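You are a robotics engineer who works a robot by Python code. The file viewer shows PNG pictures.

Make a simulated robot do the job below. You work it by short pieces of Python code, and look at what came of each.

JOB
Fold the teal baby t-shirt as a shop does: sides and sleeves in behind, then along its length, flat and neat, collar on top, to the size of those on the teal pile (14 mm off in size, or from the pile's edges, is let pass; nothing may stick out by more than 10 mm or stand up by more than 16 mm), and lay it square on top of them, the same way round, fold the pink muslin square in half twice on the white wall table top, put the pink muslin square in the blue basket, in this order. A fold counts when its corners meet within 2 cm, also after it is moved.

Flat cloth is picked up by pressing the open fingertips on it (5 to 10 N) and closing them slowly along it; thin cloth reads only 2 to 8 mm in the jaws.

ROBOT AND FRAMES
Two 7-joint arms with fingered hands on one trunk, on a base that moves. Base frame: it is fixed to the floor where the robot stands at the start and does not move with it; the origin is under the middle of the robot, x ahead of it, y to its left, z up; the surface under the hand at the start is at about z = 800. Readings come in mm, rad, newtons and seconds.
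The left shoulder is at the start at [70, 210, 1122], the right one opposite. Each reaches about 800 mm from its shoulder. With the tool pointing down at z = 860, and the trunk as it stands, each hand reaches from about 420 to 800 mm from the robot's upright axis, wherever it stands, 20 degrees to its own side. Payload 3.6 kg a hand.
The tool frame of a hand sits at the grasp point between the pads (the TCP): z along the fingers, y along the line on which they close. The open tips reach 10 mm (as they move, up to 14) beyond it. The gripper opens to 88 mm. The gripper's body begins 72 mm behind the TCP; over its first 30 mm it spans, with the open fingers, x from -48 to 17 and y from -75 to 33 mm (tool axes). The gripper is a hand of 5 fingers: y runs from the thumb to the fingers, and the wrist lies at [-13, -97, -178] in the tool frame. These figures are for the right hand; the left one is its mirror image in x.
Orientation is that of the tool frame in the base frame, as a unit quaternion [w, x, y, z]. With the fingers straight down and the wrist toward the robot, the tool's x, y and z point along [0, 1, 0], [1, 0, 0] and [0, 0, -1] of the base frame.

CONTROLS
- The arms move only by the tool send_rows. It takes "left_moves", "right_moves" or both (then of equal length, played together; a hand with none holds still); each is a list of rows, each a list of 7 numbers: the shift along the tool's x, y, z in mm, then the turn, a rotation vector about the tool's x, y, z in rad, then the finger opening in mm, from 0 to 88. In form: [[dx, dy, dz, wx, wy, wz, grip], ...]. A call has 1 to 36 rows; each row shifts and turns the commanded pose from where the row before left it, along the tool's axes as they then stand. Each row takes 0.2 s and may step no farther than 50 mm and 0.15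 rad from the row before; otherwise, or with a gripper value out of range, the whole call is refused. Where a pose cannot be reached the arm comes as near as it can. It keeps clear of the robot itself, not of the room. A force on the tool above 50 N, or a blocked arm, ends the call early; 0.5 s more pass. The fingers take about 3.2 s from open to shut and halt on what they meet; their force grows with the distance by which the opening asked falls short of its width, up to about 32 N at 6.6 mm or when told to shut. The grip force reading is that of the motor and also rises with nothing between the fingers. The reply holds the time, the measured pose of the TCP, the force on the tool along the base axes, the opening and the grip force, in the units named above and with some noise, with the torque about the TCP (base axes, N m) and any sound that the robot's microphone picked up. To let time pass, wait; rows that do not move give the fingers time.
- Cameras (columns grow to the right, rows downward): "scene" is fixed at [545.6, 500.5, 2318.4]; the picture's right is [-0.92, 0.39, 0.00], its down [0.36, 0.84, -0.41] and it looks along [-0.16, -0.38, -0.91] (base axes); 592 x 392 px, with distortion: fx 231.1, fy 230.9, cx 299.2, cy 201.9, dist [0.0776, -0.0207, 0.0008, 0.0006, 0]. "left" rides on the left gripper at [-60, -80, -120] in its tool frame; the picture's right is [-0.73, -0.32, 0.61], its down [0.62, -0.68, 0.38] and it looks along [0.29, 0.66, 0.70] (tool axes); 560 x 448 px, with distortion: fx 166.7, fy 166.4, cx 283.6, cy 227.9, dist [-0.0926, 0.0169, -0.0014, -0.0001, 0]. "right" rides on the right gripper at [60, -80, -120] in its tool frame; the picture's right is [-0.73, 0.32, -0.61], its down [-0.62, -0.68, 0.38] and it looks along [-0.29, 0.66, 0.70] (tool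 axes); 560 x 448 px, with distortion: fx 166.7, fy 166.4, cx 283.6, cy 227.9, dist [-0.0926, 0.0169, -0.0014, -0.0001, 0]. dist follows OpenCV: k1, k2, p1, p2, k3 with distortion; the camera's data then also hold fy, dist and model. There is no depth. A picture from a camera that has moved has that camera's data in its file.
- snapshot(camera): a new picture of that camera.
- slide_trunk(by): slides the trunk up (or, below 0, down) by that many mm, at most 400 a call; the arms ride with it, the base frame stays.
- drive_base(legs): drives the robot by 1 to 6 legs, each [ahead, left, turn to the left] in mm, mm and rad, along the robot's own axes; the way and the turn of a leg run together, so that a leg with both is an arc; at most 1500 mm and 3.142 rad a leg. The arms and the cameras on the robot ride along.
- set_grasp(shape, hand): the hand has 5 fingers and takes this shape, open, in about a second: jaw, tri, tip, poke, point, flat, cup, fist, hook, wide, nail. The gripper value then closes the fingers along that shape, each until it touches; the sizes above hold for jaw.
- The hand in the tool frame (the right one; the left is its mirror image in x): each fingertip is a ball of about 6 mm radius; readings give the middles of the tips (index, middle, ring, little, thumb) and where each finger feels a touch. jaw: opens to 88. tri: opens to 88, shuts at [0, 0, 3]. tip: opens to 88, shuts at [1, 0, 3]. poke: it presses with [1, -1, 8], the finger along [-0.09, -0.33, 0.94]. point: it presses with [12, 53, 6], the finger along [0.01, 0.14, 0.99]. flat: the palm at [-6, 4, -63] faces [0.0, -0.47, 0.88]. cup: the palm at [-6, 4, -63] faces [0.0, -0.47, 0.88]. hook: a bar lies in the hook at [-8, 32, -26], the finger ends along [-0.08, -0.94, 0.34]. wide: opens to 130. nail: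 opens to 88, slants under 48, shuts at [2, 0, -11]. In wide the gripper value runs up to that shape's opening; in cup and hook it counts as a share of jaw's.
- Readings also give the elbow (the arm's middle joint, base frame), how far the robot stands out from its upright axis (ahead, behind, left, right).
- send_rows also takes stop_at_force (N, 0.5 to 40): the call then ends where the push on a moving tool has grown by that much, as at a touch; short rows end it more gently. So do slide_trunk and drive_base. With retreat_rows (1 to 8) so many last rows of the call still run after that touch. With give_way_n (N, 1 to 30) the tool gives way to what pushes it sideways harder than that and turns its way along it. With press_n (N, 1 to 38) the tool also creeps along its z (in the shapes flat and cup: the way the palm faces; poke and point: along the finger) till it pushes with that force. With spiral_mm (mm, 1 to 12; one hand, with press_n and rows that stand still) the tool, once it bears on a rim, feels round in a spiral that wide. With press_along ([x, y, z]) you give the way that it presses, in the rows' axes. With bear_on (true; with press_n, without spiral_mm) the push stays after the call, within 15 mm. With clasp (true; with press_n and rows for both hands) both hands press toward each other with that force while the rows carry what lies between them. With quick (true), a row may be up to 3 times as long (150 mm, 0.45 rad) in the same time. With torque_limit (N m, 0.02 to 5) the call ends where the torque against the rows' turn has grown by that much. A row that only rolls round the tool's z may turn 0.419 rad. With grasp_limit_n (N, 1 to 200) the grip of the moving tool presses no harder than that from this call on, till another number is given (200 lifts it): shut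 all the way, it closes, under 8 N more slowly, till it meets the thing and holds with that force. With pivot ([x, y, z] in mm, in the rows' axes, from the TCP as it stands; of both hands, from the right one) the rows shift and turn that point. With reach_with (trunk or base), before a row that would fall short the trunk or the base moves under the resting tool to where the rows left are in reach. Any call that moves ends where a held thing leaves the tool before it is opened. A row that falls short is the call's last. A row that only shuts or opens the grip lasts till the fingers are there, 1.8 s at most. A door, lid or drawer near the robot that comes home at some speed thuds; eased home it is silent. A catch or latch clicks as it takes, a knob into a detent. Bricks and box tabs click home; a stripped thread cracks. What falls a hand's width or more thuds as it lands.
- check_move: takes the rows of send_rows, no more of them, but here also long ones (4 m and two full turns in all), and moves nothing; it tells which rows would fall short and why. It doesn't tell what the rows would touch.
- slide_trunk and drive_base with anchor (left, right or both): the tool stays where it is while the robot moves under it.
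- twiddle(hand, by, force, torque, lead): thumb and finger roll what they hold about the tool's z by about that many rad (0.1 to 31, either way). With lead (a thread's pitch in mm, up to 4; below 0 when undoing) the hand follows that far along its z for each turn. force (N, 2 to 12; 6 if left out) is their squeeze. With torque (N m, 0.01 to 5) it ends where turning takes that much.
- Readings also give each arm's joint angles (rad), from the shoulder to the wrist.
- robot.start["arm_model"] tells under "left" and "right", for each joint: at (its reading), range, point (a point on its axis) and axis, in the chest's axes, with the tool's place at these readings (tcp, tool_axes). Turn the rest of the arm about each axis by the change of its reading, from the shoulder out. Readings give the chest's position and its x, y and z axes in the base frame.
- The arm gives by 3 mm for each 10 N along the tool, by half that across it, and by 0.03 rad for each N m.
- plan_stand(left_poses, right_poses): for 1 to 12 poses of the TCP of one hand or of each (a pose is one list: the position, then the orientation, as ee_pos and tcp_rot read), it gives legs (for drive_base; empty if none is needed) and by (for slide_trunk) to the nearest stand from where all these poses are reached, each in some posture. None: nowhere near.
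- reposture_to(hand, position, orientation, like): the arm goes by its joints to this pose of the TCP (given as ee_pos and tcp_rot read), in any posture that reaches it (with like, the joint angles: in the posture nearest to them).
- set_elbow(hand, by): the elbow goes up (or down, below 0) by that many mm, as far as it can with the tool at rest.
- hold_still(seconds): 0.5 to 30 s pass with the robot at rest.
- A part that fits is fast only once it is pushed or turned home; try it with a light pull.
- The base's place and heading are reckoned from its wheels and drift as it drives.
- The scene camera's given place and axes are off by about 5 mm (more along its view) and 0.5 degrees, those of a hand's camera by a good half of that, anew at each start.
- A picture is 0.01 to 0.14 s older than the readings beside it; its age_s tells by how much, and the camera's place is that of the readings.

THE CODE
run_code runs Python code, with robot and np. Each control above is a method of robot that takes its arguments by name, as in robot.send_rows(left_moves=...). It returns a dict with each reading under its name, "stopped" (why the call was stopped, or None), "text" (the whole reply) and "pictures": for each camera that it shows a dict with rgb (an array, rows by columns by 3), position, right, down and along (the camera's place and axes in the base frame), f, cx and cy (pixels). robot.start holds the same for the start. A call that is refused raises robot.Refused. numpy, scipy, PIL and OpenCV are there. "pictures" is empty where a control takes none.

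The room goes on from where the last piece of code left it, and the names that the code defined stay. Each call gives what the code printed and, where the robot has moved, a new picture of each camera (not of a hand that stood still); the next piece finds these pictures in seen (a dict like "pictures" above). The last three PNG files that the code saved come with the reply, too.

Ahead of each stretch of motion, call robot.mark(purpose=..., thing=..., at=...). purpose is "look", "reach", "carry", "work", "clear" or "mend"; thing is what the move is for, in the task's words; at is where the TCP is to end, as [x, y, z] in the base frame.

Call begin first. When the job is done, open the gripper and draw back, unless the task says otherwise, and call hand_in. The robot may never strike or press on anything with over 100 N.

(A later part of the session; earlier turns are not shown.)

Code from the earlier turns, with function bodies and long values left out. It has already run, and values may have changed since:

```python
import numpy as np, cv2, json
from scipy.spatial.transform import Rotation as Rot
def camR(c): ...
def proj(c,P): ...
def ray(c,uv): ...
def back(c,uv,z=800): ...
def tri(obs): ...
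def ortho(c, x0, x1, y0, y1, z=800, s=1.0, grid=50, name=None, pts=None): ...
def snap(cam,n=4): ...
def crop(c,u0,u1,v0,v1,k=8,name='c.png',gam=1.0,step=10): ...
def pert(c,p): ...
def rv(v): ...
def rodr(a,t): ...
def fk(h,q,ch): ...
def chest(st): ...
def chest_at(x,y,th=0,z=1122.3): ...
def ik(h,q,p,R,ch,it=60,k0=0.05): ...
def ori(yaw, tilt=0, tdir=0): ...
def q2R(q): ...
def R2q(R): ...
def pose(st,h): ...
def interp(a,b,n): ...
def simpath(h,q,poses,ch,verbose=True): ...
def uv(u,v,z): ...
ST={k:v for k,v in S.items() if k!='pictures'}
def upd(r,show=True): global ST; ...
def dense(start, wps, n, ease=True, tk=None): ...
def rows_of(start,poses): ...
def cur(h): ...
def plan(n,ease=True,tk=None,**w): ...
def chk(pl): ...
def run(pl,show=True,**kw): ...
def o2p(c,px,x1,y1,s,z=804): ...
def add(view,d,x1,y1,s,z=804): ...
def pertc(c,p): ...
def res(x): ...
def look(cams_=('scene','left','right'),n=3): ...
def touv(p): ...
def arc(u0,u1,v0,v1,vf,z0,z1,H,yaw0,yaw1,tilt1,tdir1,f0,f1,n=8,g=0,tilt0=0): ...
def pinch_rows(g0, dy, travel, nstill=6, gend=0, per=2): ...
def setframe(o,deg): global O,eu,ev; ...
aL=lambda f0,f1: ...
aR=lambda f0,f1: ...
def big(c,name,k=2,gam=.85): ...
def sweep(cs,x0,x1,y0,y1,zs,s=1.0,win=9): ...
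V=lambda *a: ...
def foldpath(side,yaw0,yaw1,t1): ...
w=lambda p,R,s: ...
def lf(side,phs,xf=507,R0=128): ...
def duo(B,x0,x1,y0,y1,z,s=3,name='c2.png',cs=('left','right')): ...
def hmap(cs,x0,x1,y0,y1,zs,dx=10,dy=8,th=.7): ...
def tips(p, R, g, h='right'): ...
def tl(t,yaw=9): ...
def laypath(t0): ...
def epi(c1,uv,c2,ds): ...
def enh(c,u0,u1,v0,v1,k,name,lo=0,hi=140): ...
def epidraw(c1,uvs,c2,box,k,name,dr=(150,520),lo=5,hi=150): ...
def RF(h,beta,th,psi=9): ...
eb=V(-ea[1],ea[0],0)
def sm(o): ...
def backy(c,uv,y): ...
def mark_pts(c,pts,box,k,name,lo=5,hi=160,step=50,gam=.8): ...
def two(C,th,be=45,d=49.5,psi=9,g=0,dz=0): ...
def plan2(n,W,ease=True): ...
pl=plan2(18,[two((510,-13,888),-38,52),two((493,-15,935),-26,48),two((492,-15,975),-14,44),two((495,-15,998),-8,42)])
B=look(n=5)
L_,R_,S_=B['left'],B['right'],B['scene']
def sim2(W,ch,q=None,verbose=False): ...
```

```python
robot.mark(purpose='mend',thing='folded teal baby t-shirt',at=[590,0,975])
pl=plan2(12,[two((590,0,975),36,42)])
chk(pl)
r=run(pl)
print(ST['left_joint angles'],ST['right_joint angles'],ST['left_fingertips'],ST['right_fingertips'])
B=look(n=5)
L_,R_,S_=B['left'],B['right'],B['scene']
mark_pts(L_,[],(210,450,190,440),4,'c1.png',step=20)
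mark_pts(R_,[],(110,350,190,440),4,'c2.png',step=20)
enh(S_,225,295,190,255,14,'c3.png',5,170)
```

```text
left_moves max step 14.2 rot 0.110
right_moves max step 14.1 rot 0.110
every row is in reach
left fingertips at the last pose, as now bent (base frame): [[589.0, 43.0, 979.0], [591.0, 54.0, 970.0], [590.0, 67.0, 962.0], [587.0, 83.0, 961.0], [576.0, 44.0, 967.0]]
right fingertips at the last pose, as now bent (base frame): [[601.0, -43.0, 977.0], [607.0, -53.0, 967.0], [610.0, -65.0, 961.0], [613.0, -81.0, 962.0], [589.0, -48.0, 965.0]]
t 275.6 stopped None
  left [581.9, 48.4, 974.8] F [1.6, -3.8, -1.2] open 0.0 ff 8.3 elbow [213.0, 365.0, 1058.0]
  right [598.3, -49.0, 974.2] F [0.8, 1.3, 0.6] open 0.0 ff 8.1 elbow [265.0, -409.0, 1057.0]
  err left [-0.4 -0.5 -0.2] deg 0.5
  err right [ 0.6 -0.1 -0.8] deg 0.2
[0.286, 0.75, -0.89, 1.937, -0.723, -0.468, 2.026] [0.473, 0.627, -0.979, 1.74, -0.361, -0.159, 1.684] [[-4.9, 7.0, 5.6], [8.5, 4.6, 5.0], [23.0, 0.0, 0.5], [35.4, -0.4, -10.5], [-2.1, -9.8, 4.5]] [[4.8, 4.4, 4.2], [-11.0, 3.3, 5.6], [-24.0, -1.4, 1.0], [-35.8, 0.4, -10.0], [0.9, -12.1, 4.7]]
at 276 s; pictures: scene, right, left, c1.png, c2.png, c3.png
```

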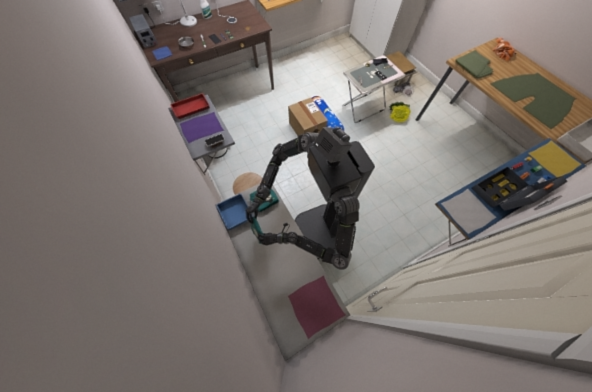

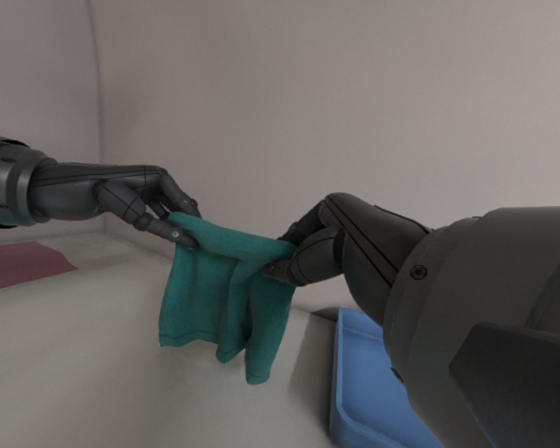

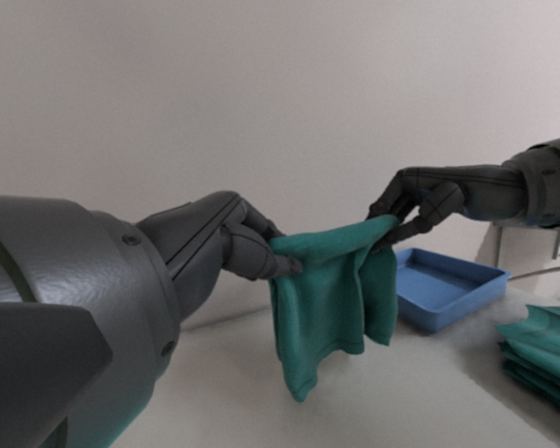

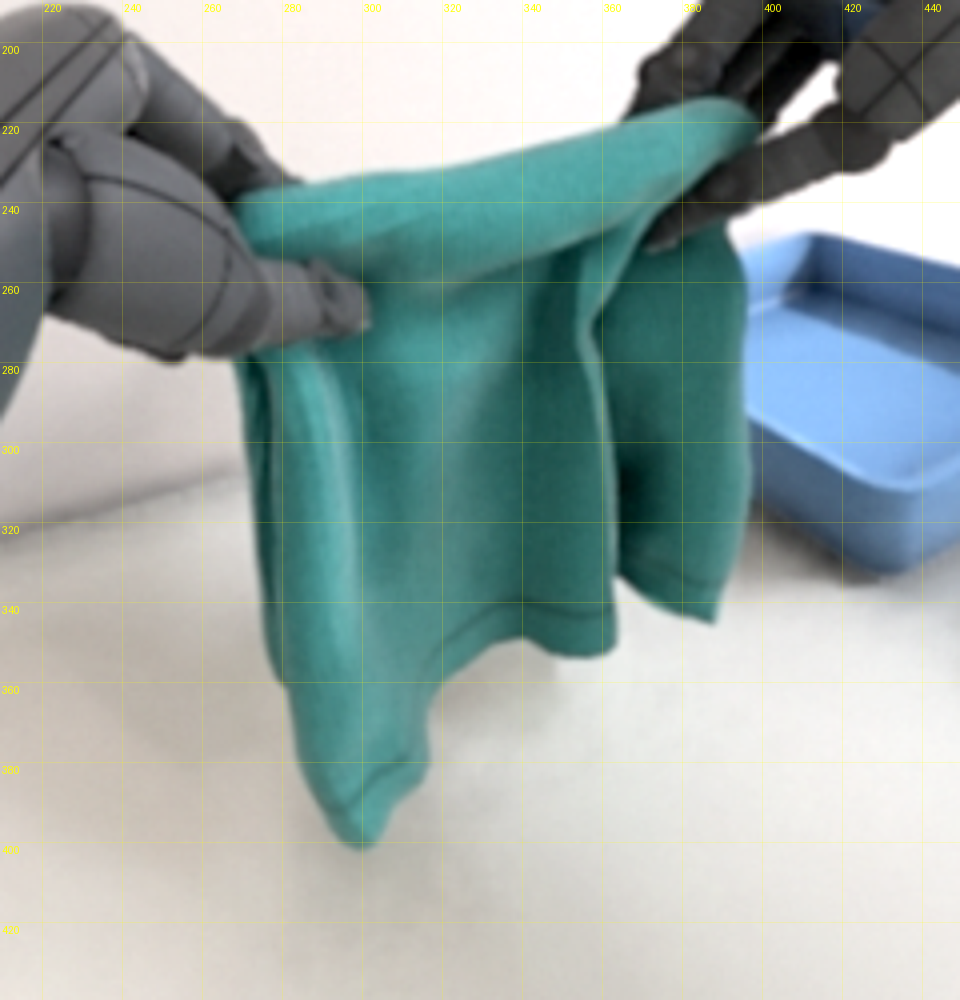

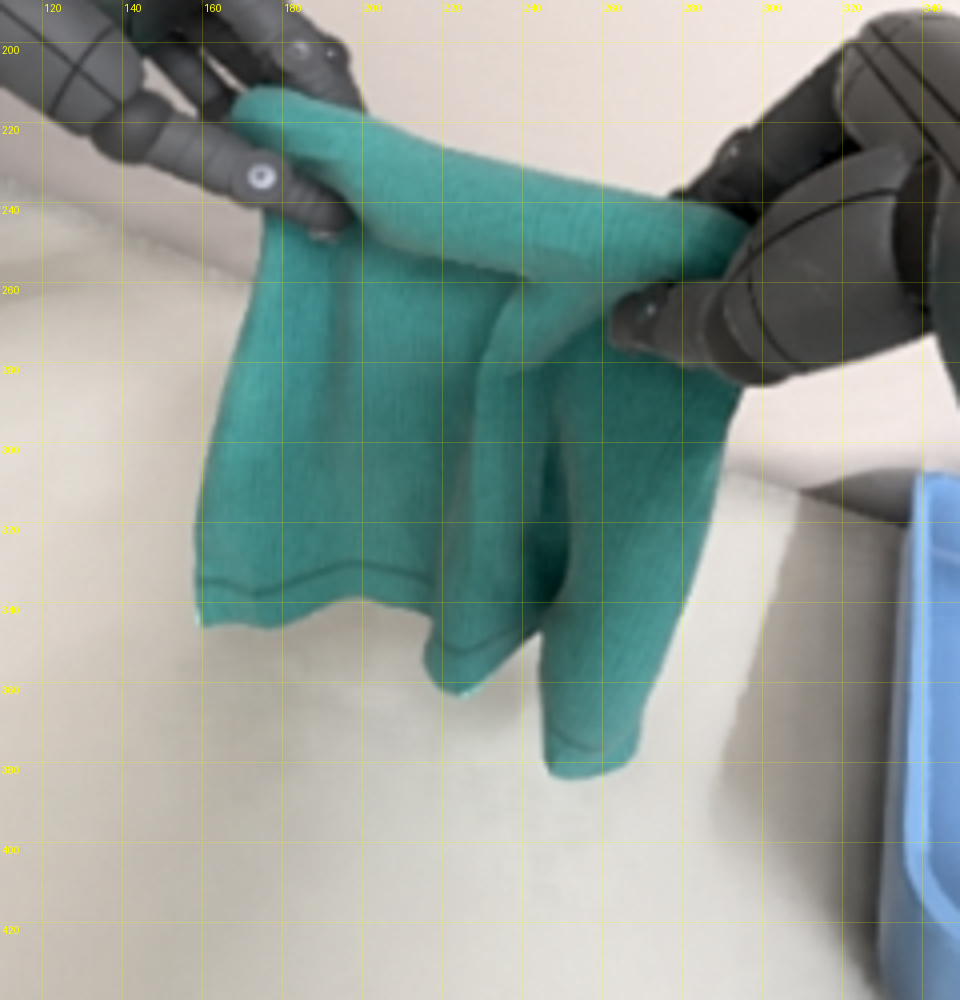

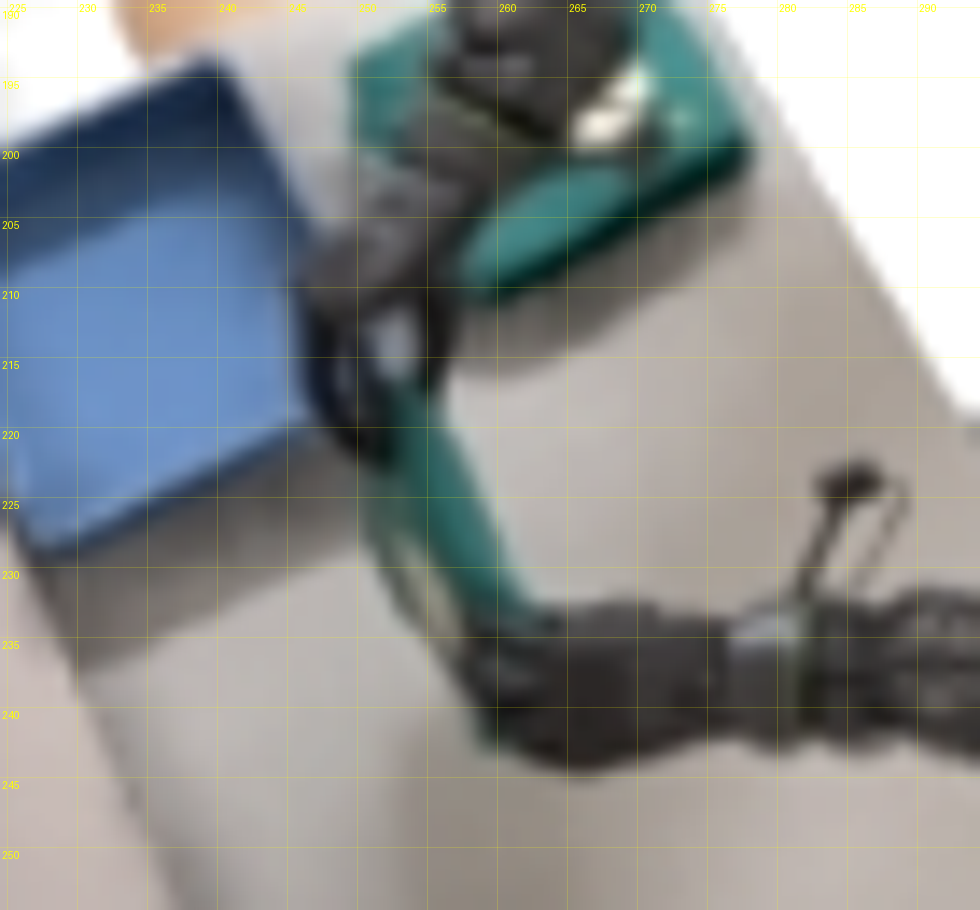

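```python
Bm=B
for nm,a,b in [('hemL',(300,401),(159.5,345.5)),('l2',(315,385),(177,346)),('val1',(338,349),(216,343)),('ridge',(359,354),(224,363)),('hemR',(388,345),(248,384))]:
    print(nm,tri([(L_,a),(R_,b)]))
```

```text
hemL (array([548.7,  62. , 838.8]), [array([-0.1, -0.4]), array([-0.2,  0.3])])
l2 (array([558.3,  43.9, 841.2]), [array([-0.5, -1.2]), array([-0.6,  1. ])])
val1 (array([583.4,   6.9, 849.4]), [array([-0.4, -0.9]), array([-0.5,  0.9])])
ridge (array([574.7, -14.7, 842.4]), [array([-0.4, -0.7]), array([-0.4,  0.7])])
hemR (array([571. , -50.3, 844.8]), [array([0., 0.]), array([ 0., -0.])])
at 276 s; pictures: none, as the robot has not moved
```

```python
robot.mark(purpose='mend',thing='folded teal baby t-shirt',at=[455,-20,850])
pl=plan2(20,[two((588,0,940),36,42),two((555,-5,932),36,42),two((518,-11,917),38,42),two((487,-15,893),41,42),two((466,-18,868),44,42),two((455,-20,850),47,42)])
chk(pl)
r=run(pl)
print(ST['left_joint angles'],ST['right_joint angles'],ST['left_fingertips'],ST['right_fingertips'])
B=look(n=5)
L_,R_,S_=B['left'],B['right'],B['scene']
mark_pts(L_,[],(210,450,170,410),4,'c1.png',step=20)
mark_pts(R_,[],(110,350,170,410),4,'c2.png',step=20)
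duo(B,400,620,-120,100,825,s=4,name='c3.png',cs=('scene',))
```

```text
left_moves max step 19.0 rot 0.022
right_moves max step 18.9 rot 0.022
every row is in reach
left fingertips at the last pose, as now bent (base frame): [[454.0, 23.0, 854.0], [458.0, 34.0, 847.0], [456.0, 47.0, 839.0], [454.0, 64.0, 838.0], [443.0, 24.0, 841.0]]
right fingertips at the last pose, as now bent (base frame): [[465.0, -63.0, 854.0], [474.0, -73.0, 845.0], [477.0, -85.0, 838.0], [480.0, -101.0, 839.0], [456.0, -67.0, 840.0]]
t 281.5 stopped None
  left [447.6, 28.1, 849.4] F [2.2, -3.9, 0.1] open 0.0 ff 7.8 elbow [116.0, 325.0, 1016.0]
  right [462.4, -69.5, 850.2] F [1.4, 1.2, 1.5] open 0.0 ff 8.1 elbow [76.0, -310.0, 986.0]
  err left [ 0.3 -0.8 -0.6] deg 0.4
  err right [-0.3 -0.6  0.2] deg 0.2
[-0.11, 0.597, -0.948, 1.669, -1.986, -0.705, 2.836] [-0.272, 0.23, -0.339, 1.574, -0.693, 0.517, 1.236] [[-4.9, 7.0, 5.6], [8.5, 4.6, 5.0], [23.0, 0.0, 0.5], [35.4, -0.4, -10.5], [-2.1, -9.3, 4.1]] [[4.8, 4.4, 4.2], [-11.0, 3.3, 5.6], [-24.0, -1.4, 1.0], [-35.8, 0.4, -10.0], [0.9, -12.1, 4.7]]
at 282 s; pictures: scene, right, left, c1.png, c2.png, c3.png
```

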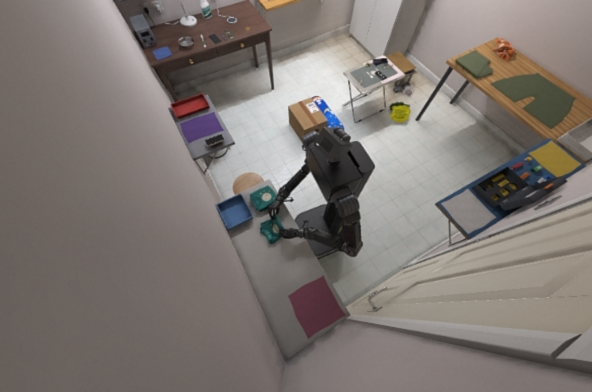

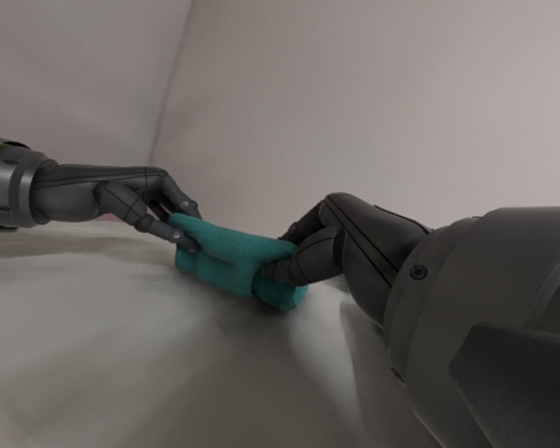

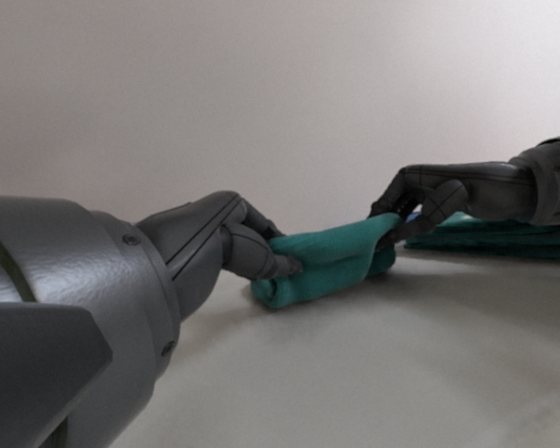

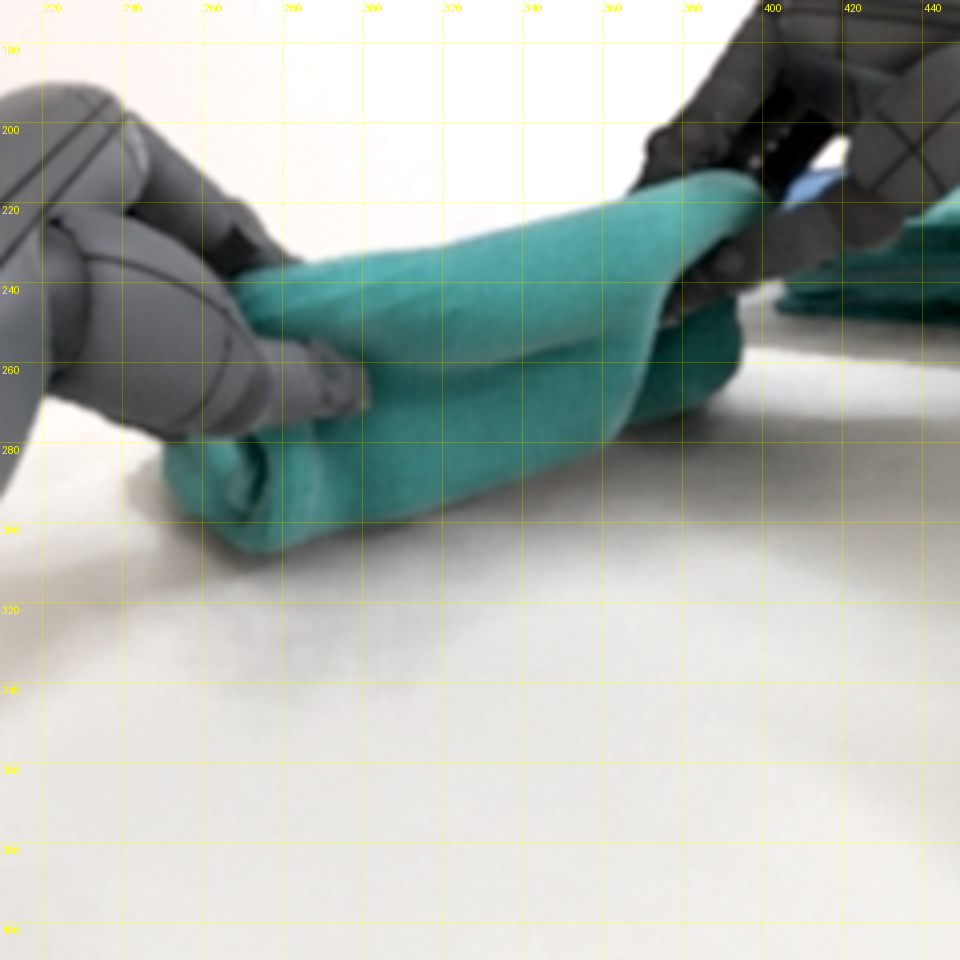

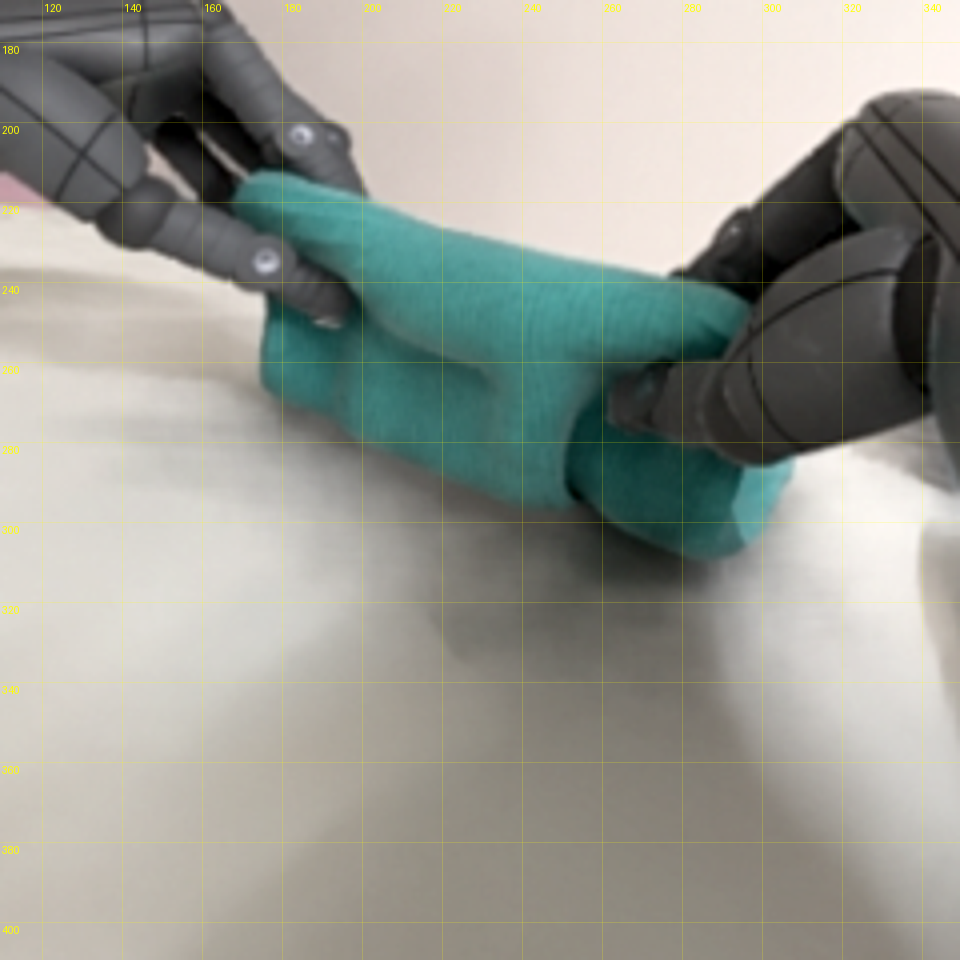

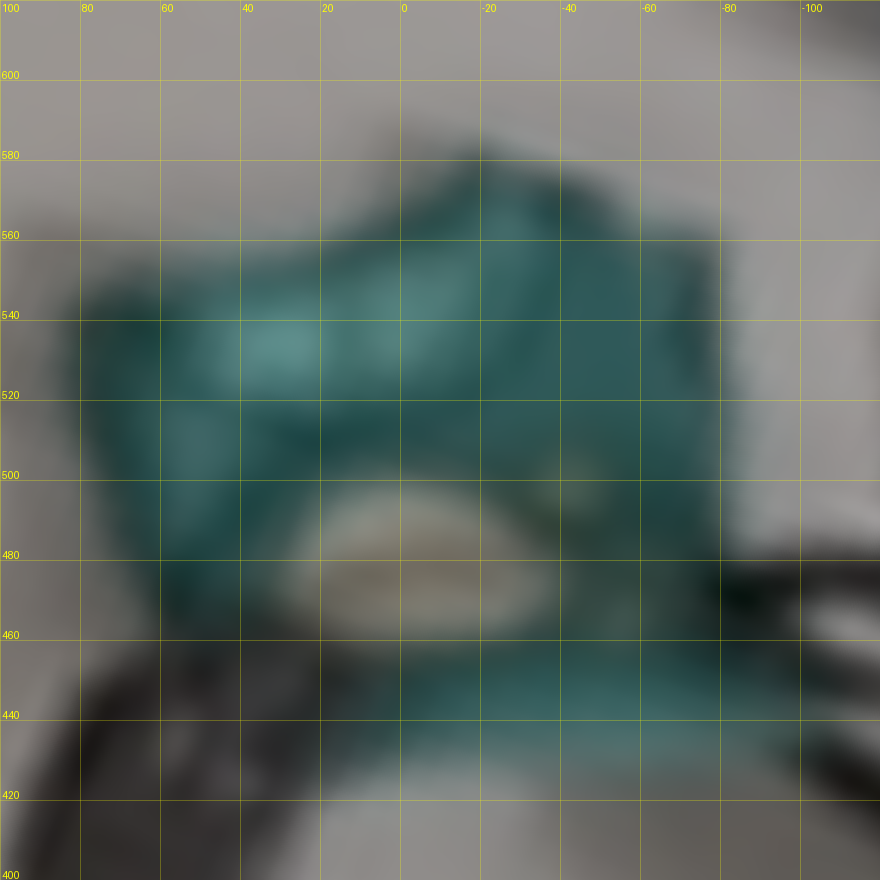

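```python
robot.mark(purpose='mend',thing='folded teal baby t-shirt',at=[322,-40,820])
r=upd(robot.drive_base(legs=[[-120,-19,0]]))
print(ST['robot x, y, heading'])
if not r['stopped']:
    pl=plan2(7,[two((324,-41,820),56,42,d=48.5)])
    chk(pl)
    r=run(pl)
print(ST['left_joint angles'],ST['right_joint angles'],ST['left_fingertips'],ST['right_fingertips'])
B=look(n=5)
L_,R_,S_=B['left'],B['right'],B['scene']
mark_pts(L_,[],(210,450,170,410),4,'c1.png',step=20)
mark_pts(R_,[],(110,350,170,410),4,'c2.png',step=20)
duo(B,280,520,-150,90,820,s=4,name='c3.png',cs=('scene',))
```

```text
t 283.2 stopped None
  left [326.9, 9.9, 850.2] F [2.7, -4.5, -0.7] open 0.0 ff 8.1 elbow [-3.0, 307.0, 1016.0]
  right [341.9, -88.5, 851.0] F [0.9, 1.1, 0.6] open 0.0 ff 8.0 elbow [-44.0, -328.0, 986.0]
[-60.3, -59.6, 0.0]
left_moves max step 7.9 rot 0.039
right_moves max step 8.1 rot 0.038
every row is in reach
left fingertips at the last pose, as now bent (base frame): [[323.0, 1.0, 825.0], [328.0, 12.0, 818.0], [328.0, 25.0, 810.0], [326.0, 42.0, 810.0], [314.0, 2.0, 810.0]]
right fingertips at the last pose, as now bent (base frame): [[334.0, -82.0, 824.0], [344.0, -91.0, 816.0], [348.0, -103.0, 809.0], [351.0, -119.0, 810.0], [327.0, -86.0, 808.0]]
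t 285.2 stopped None
  left [316.2, 7.0, 820.7] F [1.8, -3.7, 3.9] open 0.0 ff 8.4 elbow [11.0, 285.0, 1004.0]
  right [331.7, -88.8, 820.6] F [0.8, 0.5, 4.4] open 0.0 ff 7.9 elbow [-35.0, -294.0, 979.0]
  err left [-0.2  0.1  0.7] deg 0.2
  err right [0.1 0.1 0.6] deg 0.2
[-0.042, 0.524, -1.063, 1.41, -2.194, -0.951, 2.979] [-0.241, 0.11, -0.237, 1.312, -0.635, 0.838, 0.984] [[-4.9, 7.0, 5.6], [8.5, 4.6, 5.0], [23.9, 1.9, 1.1], [35.4, -0.4, -10.5], [-2.1, -9.3, 4.1]] [[4.8, 4.4, 4.2], [-11.0, 3.3, 5.6], [-23.1, 0.7, 1.2], [-35.8, 0.4, -10.0], [1.7, -12.3, 3.8]]
at 287 s; pictures: scene, right, left, c1.png, c2.png, c3.png
```

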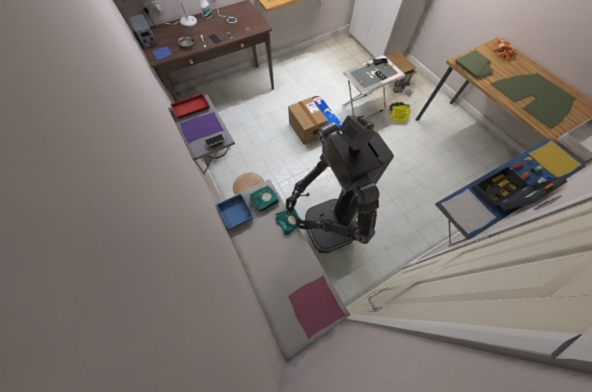

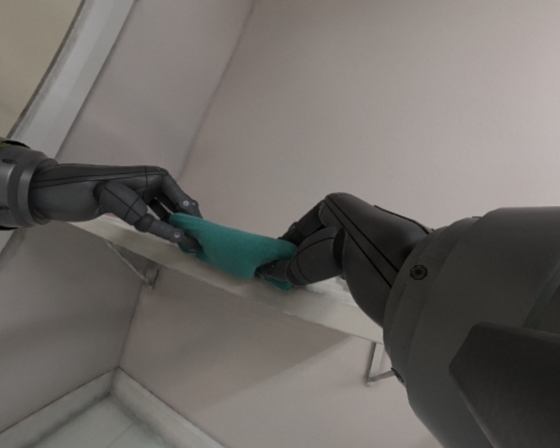

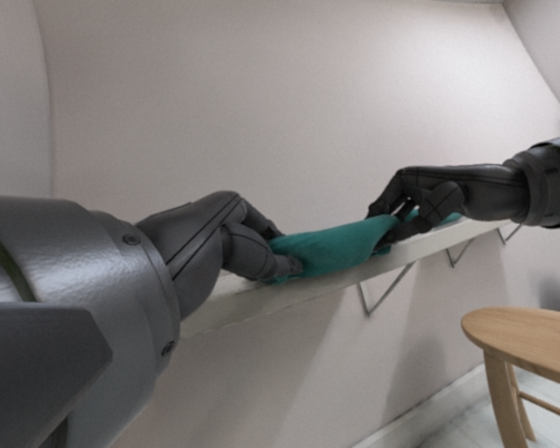

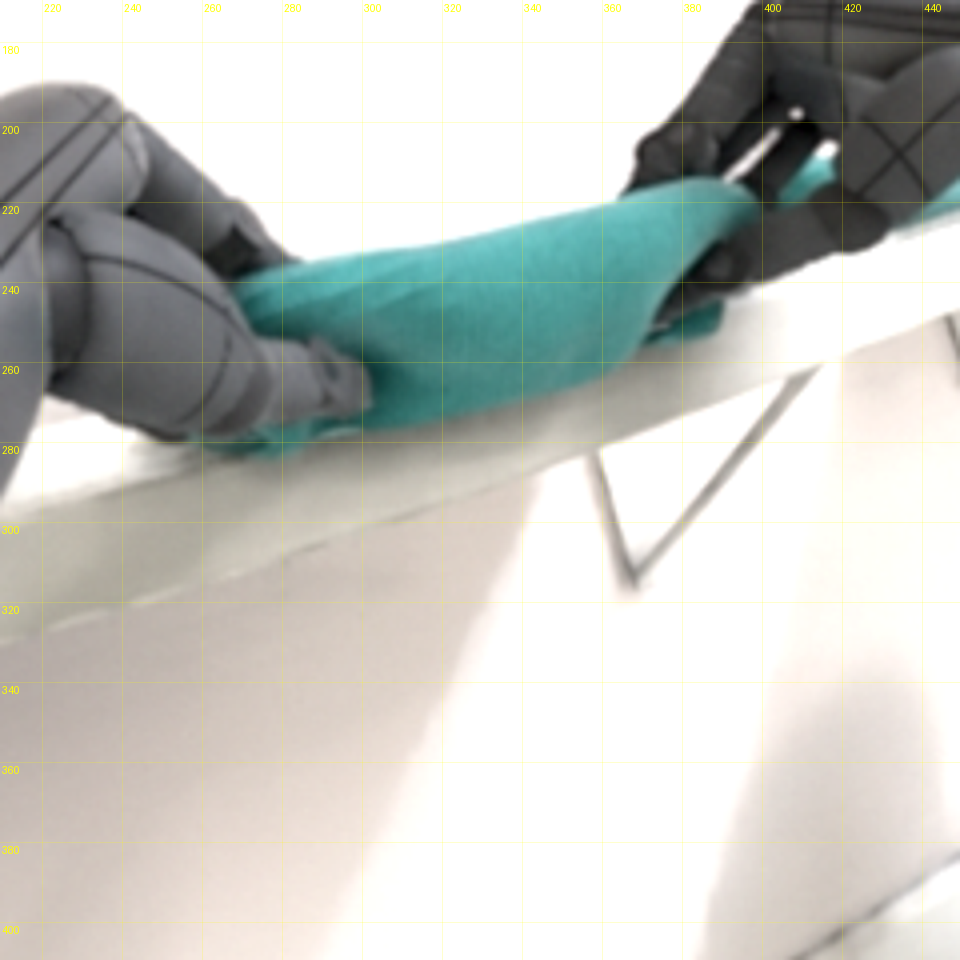

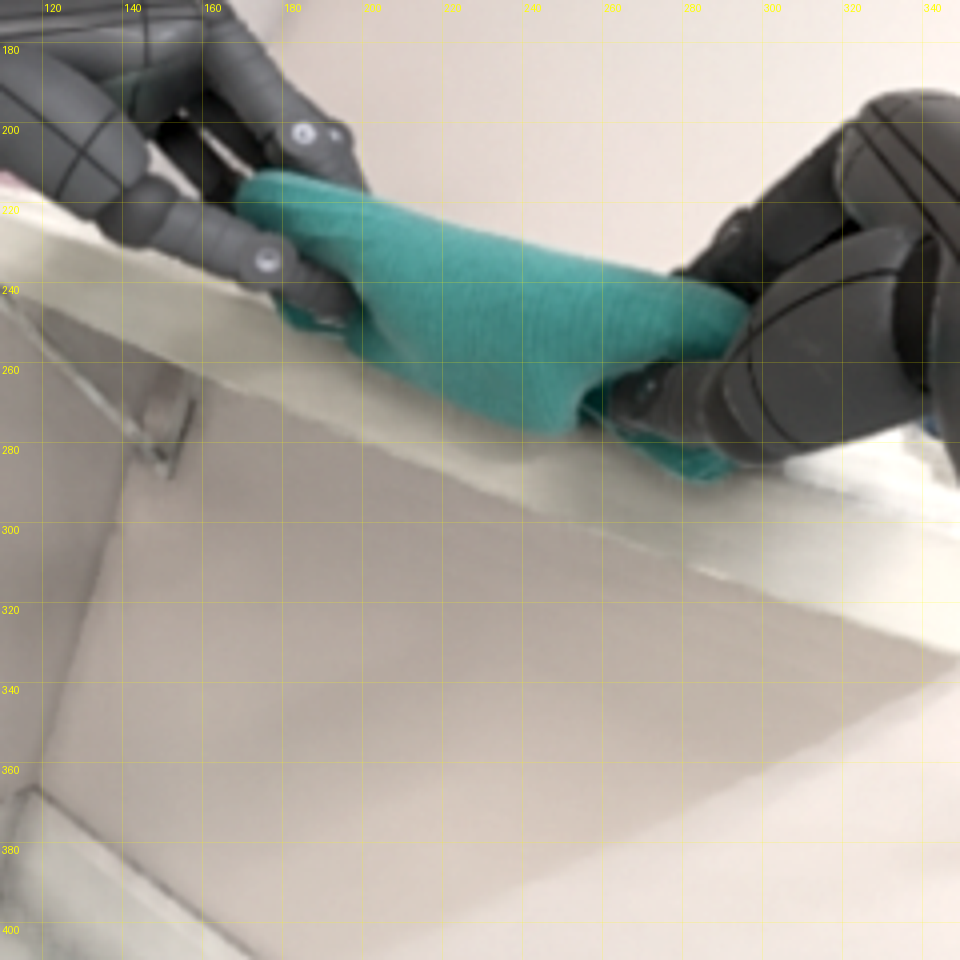

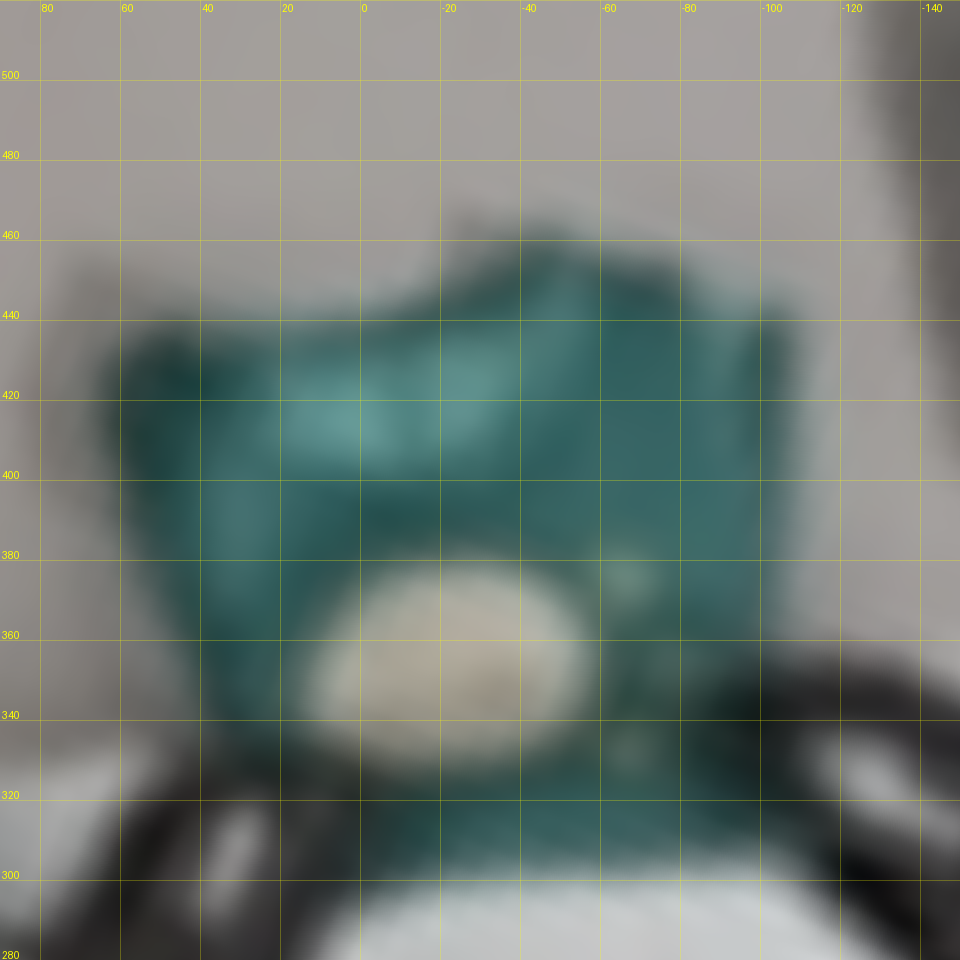

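```python
robot.mark(purpose='clear',thing='folded teal baby t-shirt',at=[345,-150,905])
W={}
for h,s in [('left',1),('right',-1)]:
    p,R,_=cur(h)
    out=-R[:,2].copy(); out[2]=0; out/=np.linalg.norm(out)
    pre=[(p+V(0,0,1),R,20),(p+V(-2,0,1),R,42)]
    wp=[(p+out*48+V(0,0,3),R,46),(p+out*60+V(10,0,50),ori(9-s*45,35,9-s*45),40),(V(385,-35,900)+s*105*eb,ori(9-s*60,5,9-s*60),34)]
    W[h]=pre+dense(pre[-1],wp,16)
chk(W)
r=run(W)
print(ST['left_joint angles'],ST['right_joint angles'])
B=look(n=5)
L_,R_,S_=B['left'],B['right'],B['scene']
duo(B,280,500,-140,80,820,s=3,name='c3.png')
mark_pts(L_,[],(260,520,130,400),4,'c1.png',step=20)
mark_pts(R_,[],(40,300,130,400),4,'c2.png',step=20)
```

```text
left_moves max step 19.2 rot 0.184
right_moves max step 19.1 rot 0.184
every row is in reach
left fingertips at the last pose, as now bent (base frame): [[371.0, 60.0, 894.0], [380.0, 70.0, 894.0], [390.0, 82.0, 898.0], [397.0, 92.0, 908.0], [362.0, 75.0, 894.0]]
right fingertips at the last pose, as now bent (base frame): [[399.0, -132.0, 895.0], [414.0, -139.0, 894.0], [424.0, -146.0, 898.0], [435.0, -152.0, 909.0], [396.0, -148.0, 894.0]]
Traceback (most recent call last):
  File "code92", line 10, in <module>
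    r=run(W)
  File "code8", line 43, in run
    r=robot.send_rows(**mv,**kw)
Refused: row 9 steps farther than a row can; nothing moved
at 287 s; pictures: scene
```

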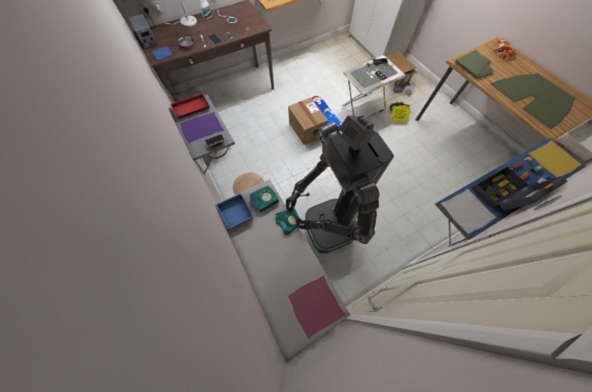

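```python
def autodense(starts,wps,nmin=6,tk=None,maxr=.14,maxs=40):
    for n in range(nmin,60):
        P={h:dense(starts[h],wps[h],n,True,tk) for h in wps}
        ok=True
        for h in P:
            a=np.array(rows_of(starts[h],P[h]))
            if np.linalg.norm(a[:,3:6],axis=1).max()>maxr or np.linalg.norm(a[:,:3],axis=1).max()>maxs: ok=False
        if ok: return P
def aplan(nmin=6,tk=None,maxs=40,**w): return autodense({h:cur(h) for h in w},w,nmin,tk,maxs=maxs)
robot.mark(purpose='clear',thing='folded teal baby t-shirt',at=[400,-140,900])
pre={};wp={}
for h,s in [('left',1),('right',-1)]:
    p,R,_=cur(h)
    out=-R[:,2].copy(); out[2]=0; out/=np.linalg.norm(out)
    pre[h]=[(p+V(0,0,1),R,20),(p+V(-2,0,1),R,42)]
    wp[h]=[(p+out*48+V(0,0,3),R,46),(p+out*60+V(10,0,50),ori(9-s*45,35,9-s*45),40),(V(385,-35,900)+s*105*eb,ori(9-s*60,5,9-s*60),34)]
D=autodense({h:pre[h][-1] for h in pre},wp,16)
W={h:pre[h]+D[h] for h in D}
r=run(W)
print(len(W['left']),ST['left_joint angles'],ST['right_joint angles'])
B=look(n=5)
L_,R_,S_=B['left'],B['right'],B['scene']
duo(B,280,500,-140,80,820,s=3,name='c3.png')
mark_pts(L_,[],(260,520,130,400),4,'c1.png',step=20)
mark_pts(R_,[],(40,300,130,400),4,'c2.png',step=20)
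```

```text
t 293.3 stopped None
  left [370.5, 69.1, 898.3] F [-0.2, -0.9, 0.4] open 34.7 ff 0.1 elbow [170.0, 397.0, 1182.0]
  right [402.4, -139.1, 898.6] F [-0.1, -0.2, -0.3] open 36.0 ff 0.1 elbow [278.0, -420.0, 1287.0]
  err left [ 1.9  0.4 -1.7] deg 0.4
  err right [ 1.  -0.4 -1.4] deg 0.4
23 [1.028, 1.0, -1.67, 2.021, 0.71, -0.518, 0.469] [1.672, 0.583, -2.464, 1.791, 0.005, -0.017, 1.464]
at 293 s; pictures: scene, right, left, c3.png, c1.png, c2.png
```

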